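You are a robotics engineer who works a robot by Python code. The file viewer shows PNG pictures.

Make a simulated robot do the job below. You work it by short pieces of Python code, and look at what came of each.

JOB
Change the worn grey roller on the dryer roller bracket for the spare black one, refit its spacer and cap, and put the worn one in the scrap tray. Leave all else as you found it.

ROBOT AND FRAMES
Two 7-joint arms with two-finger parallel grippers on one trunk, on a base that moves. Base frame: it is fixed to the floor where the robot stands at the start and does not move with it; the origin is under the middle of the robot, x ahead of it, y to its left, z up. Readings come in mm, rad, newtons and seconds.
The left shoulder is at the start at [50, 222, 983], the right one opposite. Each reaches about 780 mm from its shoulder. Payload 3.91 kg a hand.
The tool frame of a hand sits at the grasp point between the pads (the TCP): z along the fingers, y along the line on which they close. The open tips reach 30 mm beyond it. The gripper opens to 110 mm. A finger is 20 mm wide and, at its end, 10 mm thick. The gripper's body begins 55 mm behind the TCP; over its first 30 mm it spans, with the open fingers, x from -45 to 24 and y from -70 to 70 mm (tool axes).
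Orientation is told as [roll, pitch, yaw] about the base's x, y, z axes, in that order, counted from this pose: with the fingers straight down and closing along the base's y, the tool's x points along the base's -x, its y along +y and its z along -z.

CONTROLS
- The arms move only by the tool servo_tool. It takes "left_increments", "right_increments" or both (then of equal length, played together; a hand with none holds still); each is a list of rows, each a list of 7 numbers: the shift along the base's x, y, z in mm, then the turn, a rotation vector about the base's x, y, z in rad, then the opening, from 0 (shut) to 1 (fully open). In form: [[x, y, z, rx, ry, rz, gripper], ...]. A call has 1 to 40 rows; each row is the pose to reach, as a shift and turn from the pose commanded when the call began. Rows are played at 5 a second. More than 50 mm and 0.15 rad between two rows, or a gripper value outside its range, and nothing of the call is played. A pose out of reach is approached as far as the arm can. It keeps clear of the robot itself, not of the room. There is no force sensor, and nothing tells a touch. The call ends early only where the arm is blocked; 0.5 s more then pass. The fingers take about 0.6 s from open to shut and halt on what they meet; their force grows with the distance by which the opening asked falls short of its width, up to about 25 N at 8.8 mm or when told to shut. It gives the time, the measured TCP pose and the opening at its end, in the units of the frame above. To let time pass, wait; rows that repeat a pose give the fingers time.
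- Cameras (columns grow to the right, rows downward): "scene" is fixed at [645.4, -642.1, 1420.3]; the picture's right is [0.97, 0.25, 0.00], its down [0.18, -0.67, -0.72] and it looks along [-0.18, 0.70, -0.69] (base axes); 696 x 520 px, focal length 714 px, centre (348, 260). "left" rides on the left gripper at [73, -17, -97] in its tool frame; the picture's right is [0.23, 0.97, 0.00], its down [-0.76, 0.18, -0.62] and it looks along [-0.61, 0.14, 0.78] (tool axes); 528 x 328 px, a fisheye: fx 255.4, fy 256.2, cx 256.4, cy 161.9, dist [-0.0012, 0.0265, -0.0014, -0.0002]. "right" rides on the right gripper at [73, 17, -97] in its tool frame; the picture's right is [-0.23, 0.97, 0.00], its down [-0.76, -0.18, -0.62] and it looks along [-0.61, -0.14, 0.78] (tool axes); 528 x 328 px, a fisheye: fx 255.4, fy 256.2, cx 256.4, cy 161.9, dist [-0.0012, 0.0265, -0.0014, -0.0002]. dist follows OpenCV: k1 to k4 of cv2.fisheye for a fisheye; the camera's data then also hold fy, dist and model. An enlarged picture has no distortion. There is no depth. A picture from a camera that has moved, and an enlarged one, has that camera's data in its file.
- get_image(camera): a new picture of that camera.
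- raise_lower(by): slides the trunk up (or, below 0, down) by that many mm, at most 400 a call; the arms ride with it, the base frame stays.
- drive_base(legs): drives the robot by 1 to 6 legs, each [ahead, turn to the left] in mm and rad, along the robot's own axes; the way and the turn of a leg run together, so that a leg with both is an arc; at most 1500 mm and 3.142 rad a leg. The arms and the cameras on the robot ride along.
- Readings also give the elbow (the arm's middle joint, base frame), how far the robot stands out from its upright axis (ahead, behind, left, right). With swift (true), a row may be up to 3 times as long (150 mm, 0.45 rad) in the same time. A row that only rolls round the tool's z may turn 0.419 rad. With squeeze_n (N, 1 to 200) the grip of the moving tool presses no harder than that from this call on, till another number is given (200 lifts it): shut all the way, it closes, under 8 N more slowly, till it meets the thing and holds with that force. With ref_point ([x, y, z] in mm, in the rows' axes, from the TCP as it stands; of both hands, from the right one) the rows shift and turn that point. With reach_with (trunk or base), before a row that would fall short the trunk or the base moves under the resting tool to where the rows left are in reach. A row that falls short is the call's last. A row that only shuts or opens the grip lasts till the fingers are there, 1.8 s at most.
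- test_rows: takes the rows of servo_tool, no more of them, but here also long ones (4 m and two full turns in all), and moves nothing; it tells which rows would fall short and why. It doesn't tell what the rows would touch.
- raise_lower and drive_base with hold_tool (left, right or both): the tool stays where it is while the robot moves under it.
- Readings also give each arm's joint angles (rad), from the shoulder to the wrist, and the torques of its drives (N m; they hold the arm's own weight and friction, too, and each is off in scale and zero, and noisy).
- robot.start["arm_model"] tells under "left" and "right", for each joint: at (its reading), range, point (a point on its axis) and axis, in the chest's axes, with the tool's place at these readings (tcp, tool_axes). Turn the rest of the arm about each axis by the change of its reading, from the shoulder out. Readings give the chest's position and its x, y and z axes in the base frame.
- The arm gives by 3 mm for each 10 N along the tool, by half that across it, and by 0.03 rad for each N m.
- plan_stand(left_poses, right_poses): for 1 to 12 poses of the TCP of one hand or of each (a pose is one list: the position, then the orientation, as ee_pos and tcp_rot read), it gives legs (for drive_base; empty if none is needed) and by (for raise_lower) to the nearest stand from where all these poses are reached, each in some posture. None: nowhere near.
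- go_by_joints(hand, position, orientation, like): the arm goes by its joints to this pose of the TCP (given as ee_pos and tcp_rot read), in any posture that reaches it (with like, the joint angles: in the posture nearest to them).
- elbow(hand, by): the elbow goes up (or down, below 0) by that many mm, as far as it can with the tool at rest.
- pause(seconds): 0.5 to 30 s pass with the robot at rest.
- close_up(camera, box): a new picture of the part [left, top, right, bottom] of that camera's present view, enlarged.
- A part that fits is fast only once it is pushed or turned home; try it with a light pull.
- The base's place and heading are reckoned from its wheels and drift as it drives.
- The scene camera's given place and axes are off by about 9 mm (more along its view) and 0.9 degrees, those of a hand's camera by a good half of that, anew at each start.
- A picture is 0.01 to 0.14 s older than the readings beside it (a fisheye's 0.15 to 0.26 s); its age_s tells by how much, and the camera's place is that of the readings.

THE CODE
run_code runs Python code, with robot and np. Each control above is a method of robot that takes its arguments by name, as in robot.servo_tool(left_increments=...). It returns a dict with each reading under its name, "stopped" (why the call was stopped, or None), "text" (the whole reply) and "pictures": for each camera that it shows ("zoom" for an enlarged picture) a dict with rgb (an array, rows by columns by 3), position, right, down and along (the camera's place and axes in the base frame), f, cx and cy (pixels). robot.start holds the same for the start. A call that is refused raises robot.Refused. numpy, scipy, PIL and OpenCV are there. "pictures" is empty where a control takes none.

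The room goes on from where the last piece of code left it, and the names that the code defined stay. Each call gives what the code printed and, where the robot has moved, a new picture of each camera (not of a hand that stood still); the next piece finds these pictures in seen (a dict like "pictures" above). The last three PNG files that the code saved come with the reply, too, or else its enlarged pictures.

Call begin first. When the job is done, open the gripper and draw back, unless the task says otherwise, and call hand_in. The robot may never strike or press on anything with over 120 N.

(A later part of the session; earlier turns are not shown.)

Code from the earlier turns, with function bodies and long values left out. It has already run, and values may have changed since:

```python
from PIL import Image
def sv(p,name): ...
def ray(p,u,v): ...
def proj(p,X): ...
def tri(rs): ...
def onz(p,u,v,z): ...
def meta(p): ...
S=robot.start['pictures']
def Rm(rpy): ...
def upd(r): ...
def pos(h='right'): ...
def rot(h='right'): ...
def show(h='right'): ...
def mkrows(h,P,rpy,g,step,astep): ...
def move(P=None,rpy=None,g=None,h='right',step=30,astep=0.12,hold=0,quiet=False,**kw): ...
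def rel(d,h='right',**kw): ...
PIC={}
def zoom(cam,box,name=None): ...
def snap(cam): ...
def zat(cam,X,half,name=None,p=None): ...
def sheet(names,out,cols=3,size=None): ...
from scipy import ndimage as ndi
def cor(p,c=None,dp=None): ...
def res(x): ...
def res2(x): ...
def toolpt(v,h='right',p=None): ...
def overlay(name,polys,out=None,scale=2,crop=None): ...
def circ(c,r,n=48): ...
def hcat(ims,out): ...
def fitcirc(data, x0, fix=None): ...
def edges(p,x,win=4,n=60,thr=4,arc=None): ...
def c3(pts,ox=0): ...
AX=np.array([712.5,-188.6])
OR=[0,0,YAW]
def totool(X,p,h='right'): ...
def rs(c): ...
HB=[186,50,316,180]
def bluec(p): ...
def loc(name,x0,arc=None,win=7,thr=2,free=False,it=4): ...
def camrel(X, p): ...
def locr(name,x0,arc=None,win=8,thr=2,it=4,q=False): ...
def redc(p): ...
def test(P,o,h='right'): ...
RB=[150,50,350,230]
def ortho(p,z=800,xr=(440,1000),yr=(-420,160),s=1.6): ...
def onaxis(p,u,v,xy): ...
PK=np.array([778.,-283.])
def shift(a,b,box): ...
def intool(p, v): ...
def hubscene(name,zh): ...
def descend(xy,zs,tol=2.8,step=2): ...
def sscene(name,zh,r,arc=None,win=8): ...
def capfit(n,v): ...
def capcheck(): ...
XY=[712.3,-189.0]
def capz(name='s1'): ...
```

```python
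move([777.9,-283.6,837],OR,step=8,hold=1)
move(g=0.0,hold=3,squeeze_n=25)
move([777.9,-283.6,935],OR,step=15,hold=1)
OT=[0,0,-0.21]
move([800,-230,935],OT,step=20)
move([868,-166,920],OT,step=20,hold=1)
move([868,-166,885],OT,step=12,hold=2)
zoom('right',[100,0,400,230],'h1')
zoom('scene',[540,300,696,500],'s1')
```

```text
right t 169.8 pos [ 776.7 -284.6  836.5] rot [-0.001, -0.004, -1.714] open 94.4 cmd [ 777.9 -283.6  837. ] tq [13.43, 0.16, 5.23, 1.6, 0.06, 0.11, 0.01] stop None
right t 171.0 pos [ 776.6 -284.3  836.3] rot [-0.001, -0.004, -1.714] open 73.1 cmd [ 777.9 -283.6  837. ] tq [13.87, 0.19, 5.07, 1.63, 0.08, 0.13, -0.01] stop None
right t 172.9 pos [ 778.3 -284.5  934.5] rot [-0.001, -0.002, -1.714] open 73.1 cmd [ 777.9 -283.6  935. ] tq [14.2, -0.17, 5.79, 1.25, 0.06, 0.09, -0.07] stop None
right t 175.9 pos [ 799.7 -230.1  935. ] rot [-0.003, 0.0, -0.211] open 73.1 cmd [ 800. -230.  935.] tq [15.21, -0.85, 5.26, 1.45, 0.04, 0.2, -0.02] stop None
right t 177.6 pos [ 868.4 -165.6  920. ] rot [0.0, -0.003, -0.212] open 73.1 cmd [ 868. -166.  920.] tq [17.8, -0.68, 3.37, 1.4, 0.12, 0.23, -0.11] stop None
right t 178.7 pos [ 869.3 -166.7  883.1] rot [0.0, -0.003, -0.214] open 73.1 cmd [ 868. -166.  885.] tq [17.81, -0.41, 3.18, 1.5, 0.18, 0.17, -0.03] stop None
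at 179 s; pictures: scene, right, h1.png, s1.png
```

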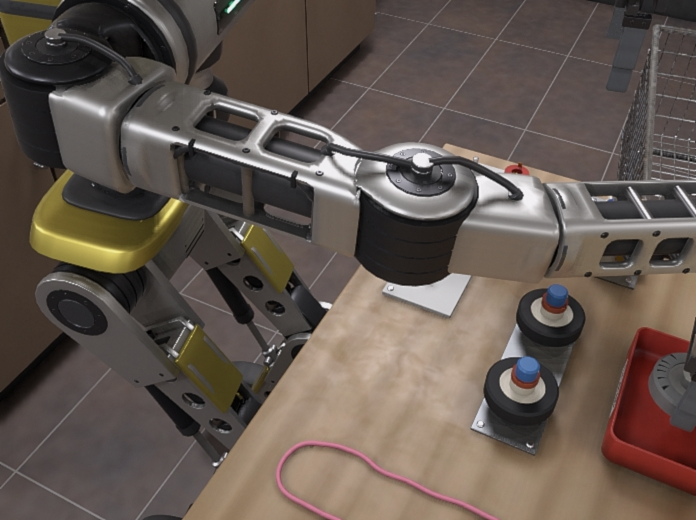

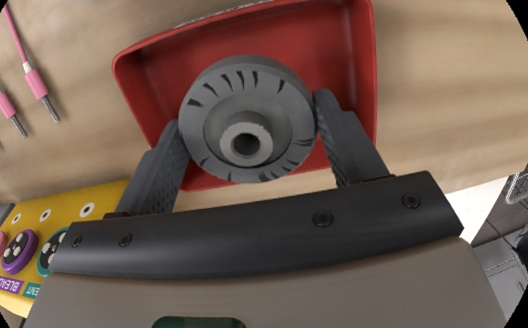

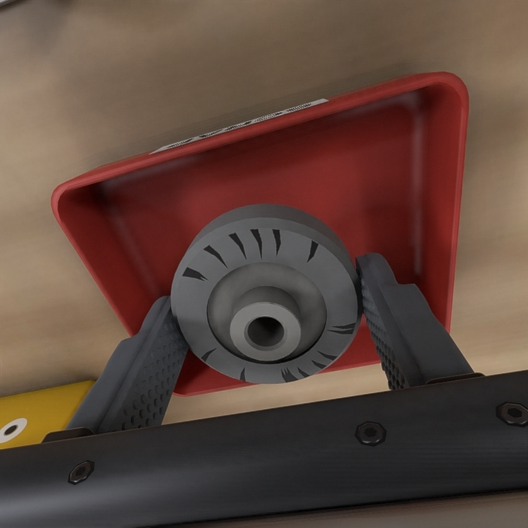

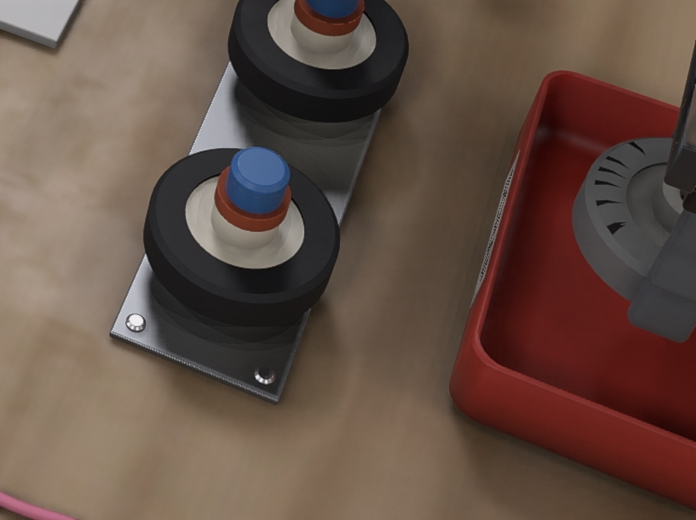

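```python
q=cor(PIC['h1']); e1=np.array([np.cos(-.21),np.sin(-.21)]); e2=np.array([-e1[1],e1[0]])
for uv in[(250,128),(100,262),(453,230),(200,390)]:
    X=onz(q,*uv,838)[:2]-[868,-166]; print(uv,X@e1,X@e2)
test([871,-165,838],OT)
```

```text
(250, 128) -57.270240940810694 8.377649499735533
(100, 262) -24.580068853738418 -70.66237253740448
(453, 230) -3.5016872613326964 81.3352074301427
(200, 390) 60.84331260309151 -56.81224897587185
every row is in reach
at 179 s; pictures: scene
```

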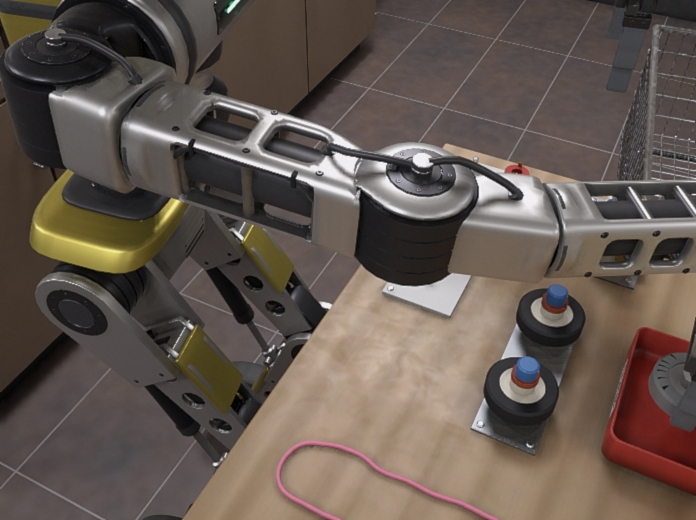

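```python
TXY=[870.5,-162]
move([*TXY,848],OT,step=8,hold=2)
TBX=[600,350,696,470]
ref=zoom('scene',TBX,'s1'); last=0
u,v=proj(cor(ref),[TXY[0]-28,TXY[1],836])[0].astype(int); print(u,v)
for zc in (845,843,841.5,840,838.5,837):
    move([*TXY,zc],OT,step=3,hold=1)
    p=zoom('scene',TBX); s_=shift(ref,p,(u-35,v-50,u+35,v+50)); print('   ',s_)
    if s_[1]-last<1: break
    last=s_[1]
sv(p,'s2.png')
```

```text
right t 180.1 pos [ 870.7 -164.1  847.6] rot [0.0, -0.003, -0.214] open 73.1 cmd [ 870.5 -162.   848. ] tq [17.34, -1.24, 2.61, 1.47, 0.06, 0.21, -0.04] stop None
521 180
right t 180.6 pos [ 870.3 -160.7  844. ] rot [0.0, -0.001, -0.214] open 73.1 cmd [ 870.5 -162.   845. ] tq [17.31, -0.7, 2.11, 1.47, 0.02, 0.03, -0.05] stop None
    (np.int64(-5), np.int64(2), 0.99)
right t 181.3 pos [ 869.3 -160.6  842.3] rot [0.0, -0.001, -0.212] open 73.1 cmd [ 870.5 -162.   843. ] tq [17.12, -1.3, 2.21, 1.22, 0.06, 0.12, -0.16] stop None
    (np.int64(-9), np.int64(8), 0.99)
right t 181.9 pos [ 870.1 -161.3  840.9] rot [0.0, -0.001, -0.212] open 73.1 cmd [ 870.5 -162.   841.5] tq [17.17, -1.27, 2.03, 1.22, 0.13, 0.05, -0.07] stop None
    (np.int64(-10), np.int64(10), 0.97)
right t 182.4 pos [ 870.3 -161.7  841. ] rot [0.0, -0.003, -0.214] open 73.1 cmd [ 870.5 -162.   840. ] tq [16.38, -1.48, 1.97, 1.77, 0.16, 0.04, 0.04] stop None
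    (np.int64(-11), np.int64(17), 0.97)
right t 182.9 pos [ 870.3 -161.6  841. ] rot [-0.002, -0.003, -0.212] open 73.1 cmd [ 870.5 -162.   838.5] tq [15.56, -1.3, 1.88, 1.51, 0.23, 0.15, -0.06] stop None
    (np.int64(-11), np.int64(17), 0.98)
at 183 s; pictures: scene, right, s1.png, s2.png
```

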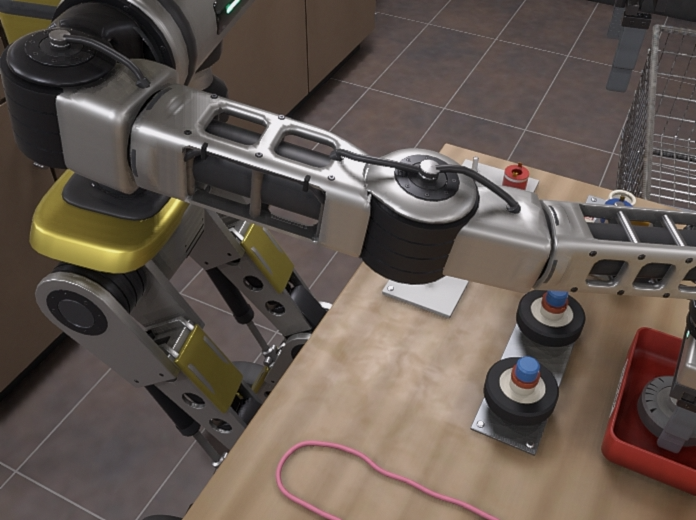

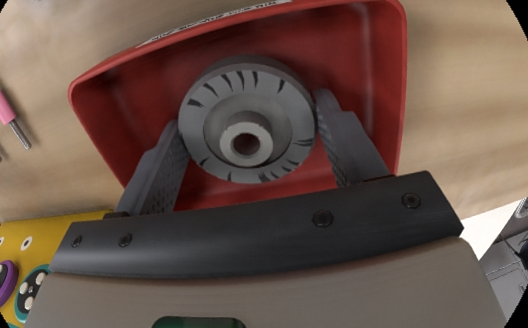

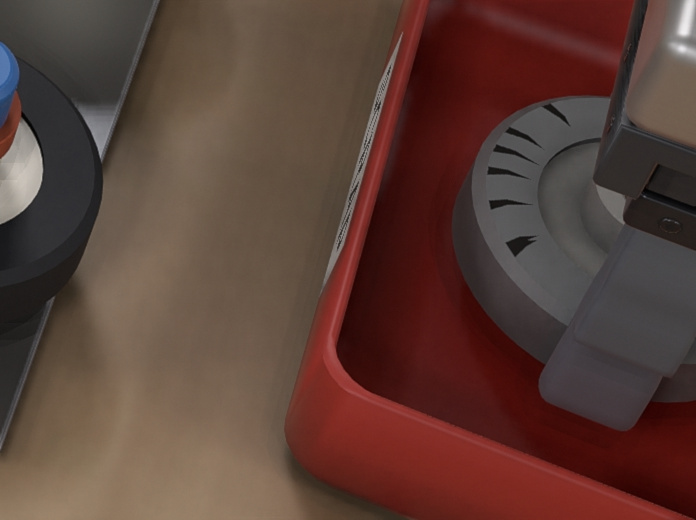

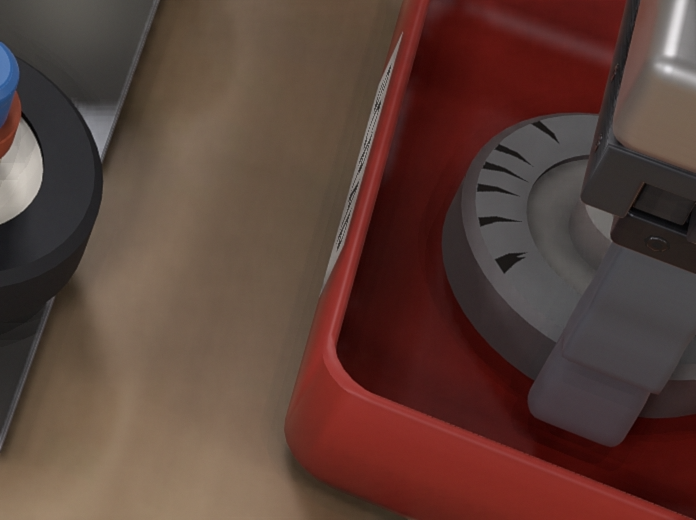

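```python
move([*TXY,840.5],OT)
move(g=0.75,hold=2)
move(g=0.82,hold=1)
move([*TXY,950],OT,step=12,hold=1)
move([740,-175,1010],OT,step=25,g=1.0,hold=2)
zoom('right',[130,0,420,200],'h1')
move([560,-290,1060],[0,0,0],step=30,hold=2)
upd(robot.pause(seconds=2))
zoom('scene',[460,270,696,520],'s1')
p=snap('scene')
hcat([Image.fromarray(S['scene']['rgb']),Image.fromarray(p['rgb'])],'o1.png')
capz(None)
```

```text
right t 183.3 pos [ 870.3 -161.6  841. ] rot [-0.002, -0.003, -0.212] open 73.1 cmd [ 870.5 -162.   840.5] tq [16.85, -0.49, 1.8, 1.49, 0.32, 0.32, 0.01] stop None
right t 184.3 pos [ 870.3 -161.6  840.9] rot [-0.002, -0.003, -0.212] open 82.1 cmd [ 870.5 -162.   840.5] tq [17.02, -0.55, 2.22, 1.42, 0.11, 0.15, -0.06] stop None
right t 185.1 pos [ 870.3 -161.6  841. ] rot [-0.002, -0.003, -0.212] open 89.9 cmd [ 870.5 -162.   840.5] tq [16.81, -0.79, 2.09, 1.33, 0.11, 0.15, -0.06] stop None
right t 187.5 pos [ 870.2 -162.2  950. ] rot [-0.002, -0.003, -0.212] open 89.9 cmd [ 870.5 -162.   950. ] tq [17.33, -1.03, 2.65, 0.92, 0.11, 0.27, -0.07] stop None
right t 189.2 pos [ 740.4 -178.1 1008.4] rot [-0.002, -0.003, -0.212] open 110.1 cmd [ 740. -175. 1010.] tq [13.95, -0.59, 5.59, 0.52, 0.2, 0.29, -0.1] stop None
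right t 191.5 pos [ 560.5 -290.5 1060.9] rot [-0.005, 0.0, 0.0] open 110.1 cmd [ 560. -290. 1060.] tq [7.51, -1.66, 4.38, -0.52, 0.13, 0.24, -0.02] stop None
   cap px top 174 bottom 329 cx 297.9 (seated at the start: 177 / 329)
at 194 s; pictures: scene, right, h1.png, s1.png, o1.png
```

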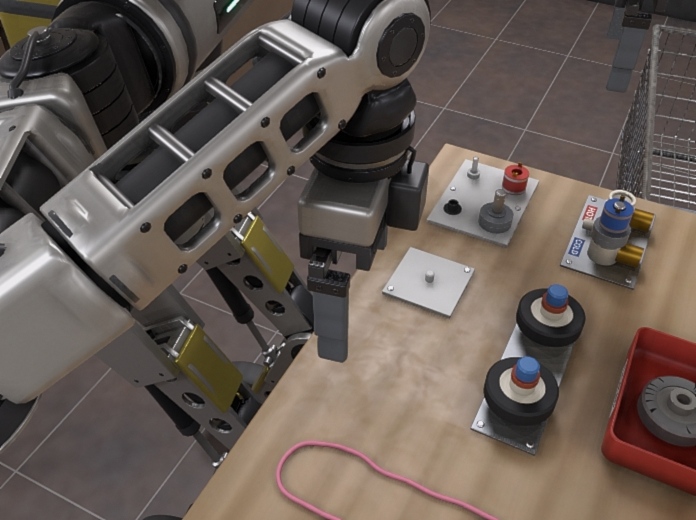

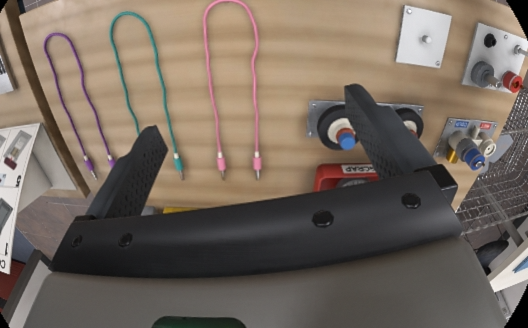

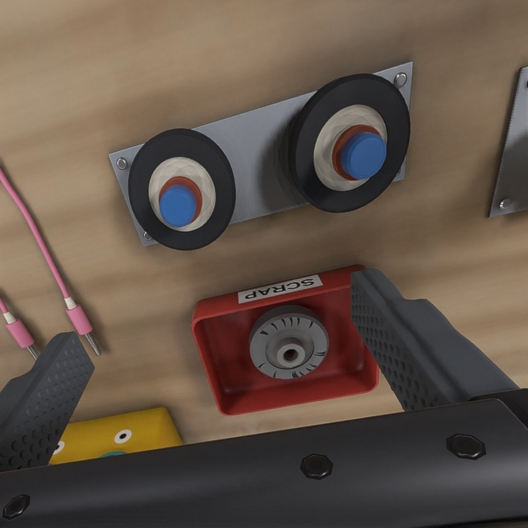

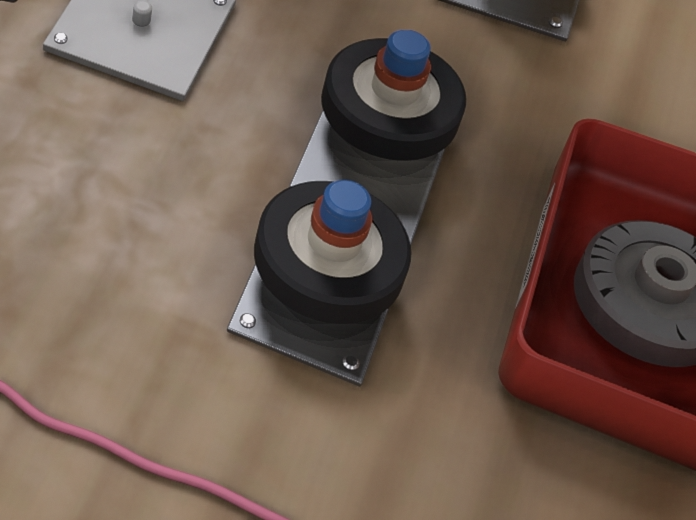

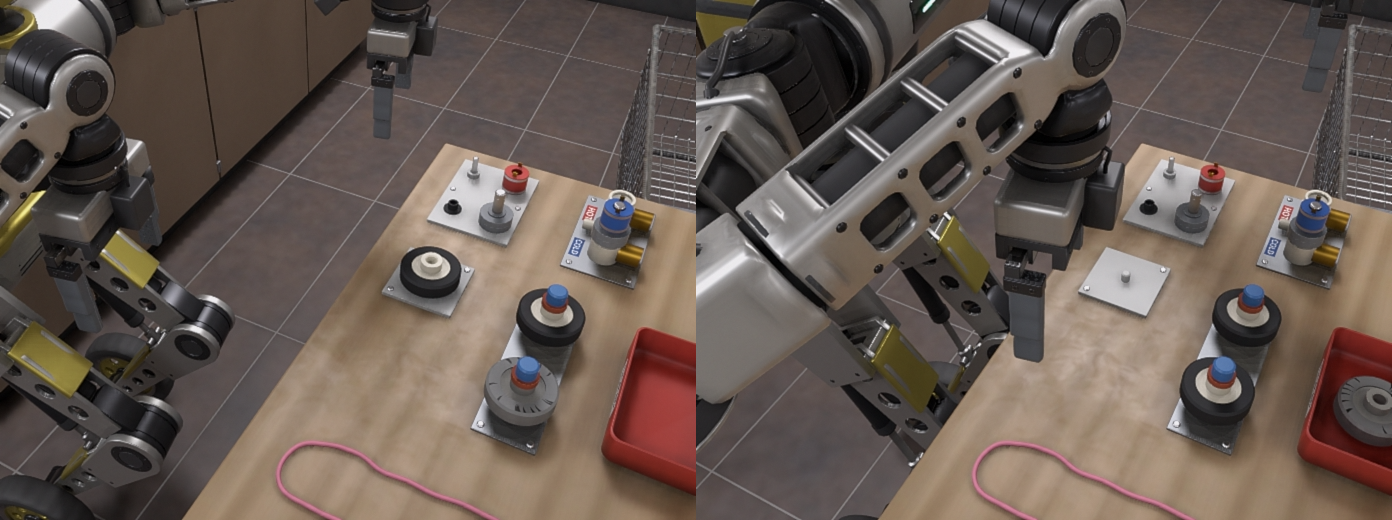

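Request:
hand_in()

```text
Handed in.
```

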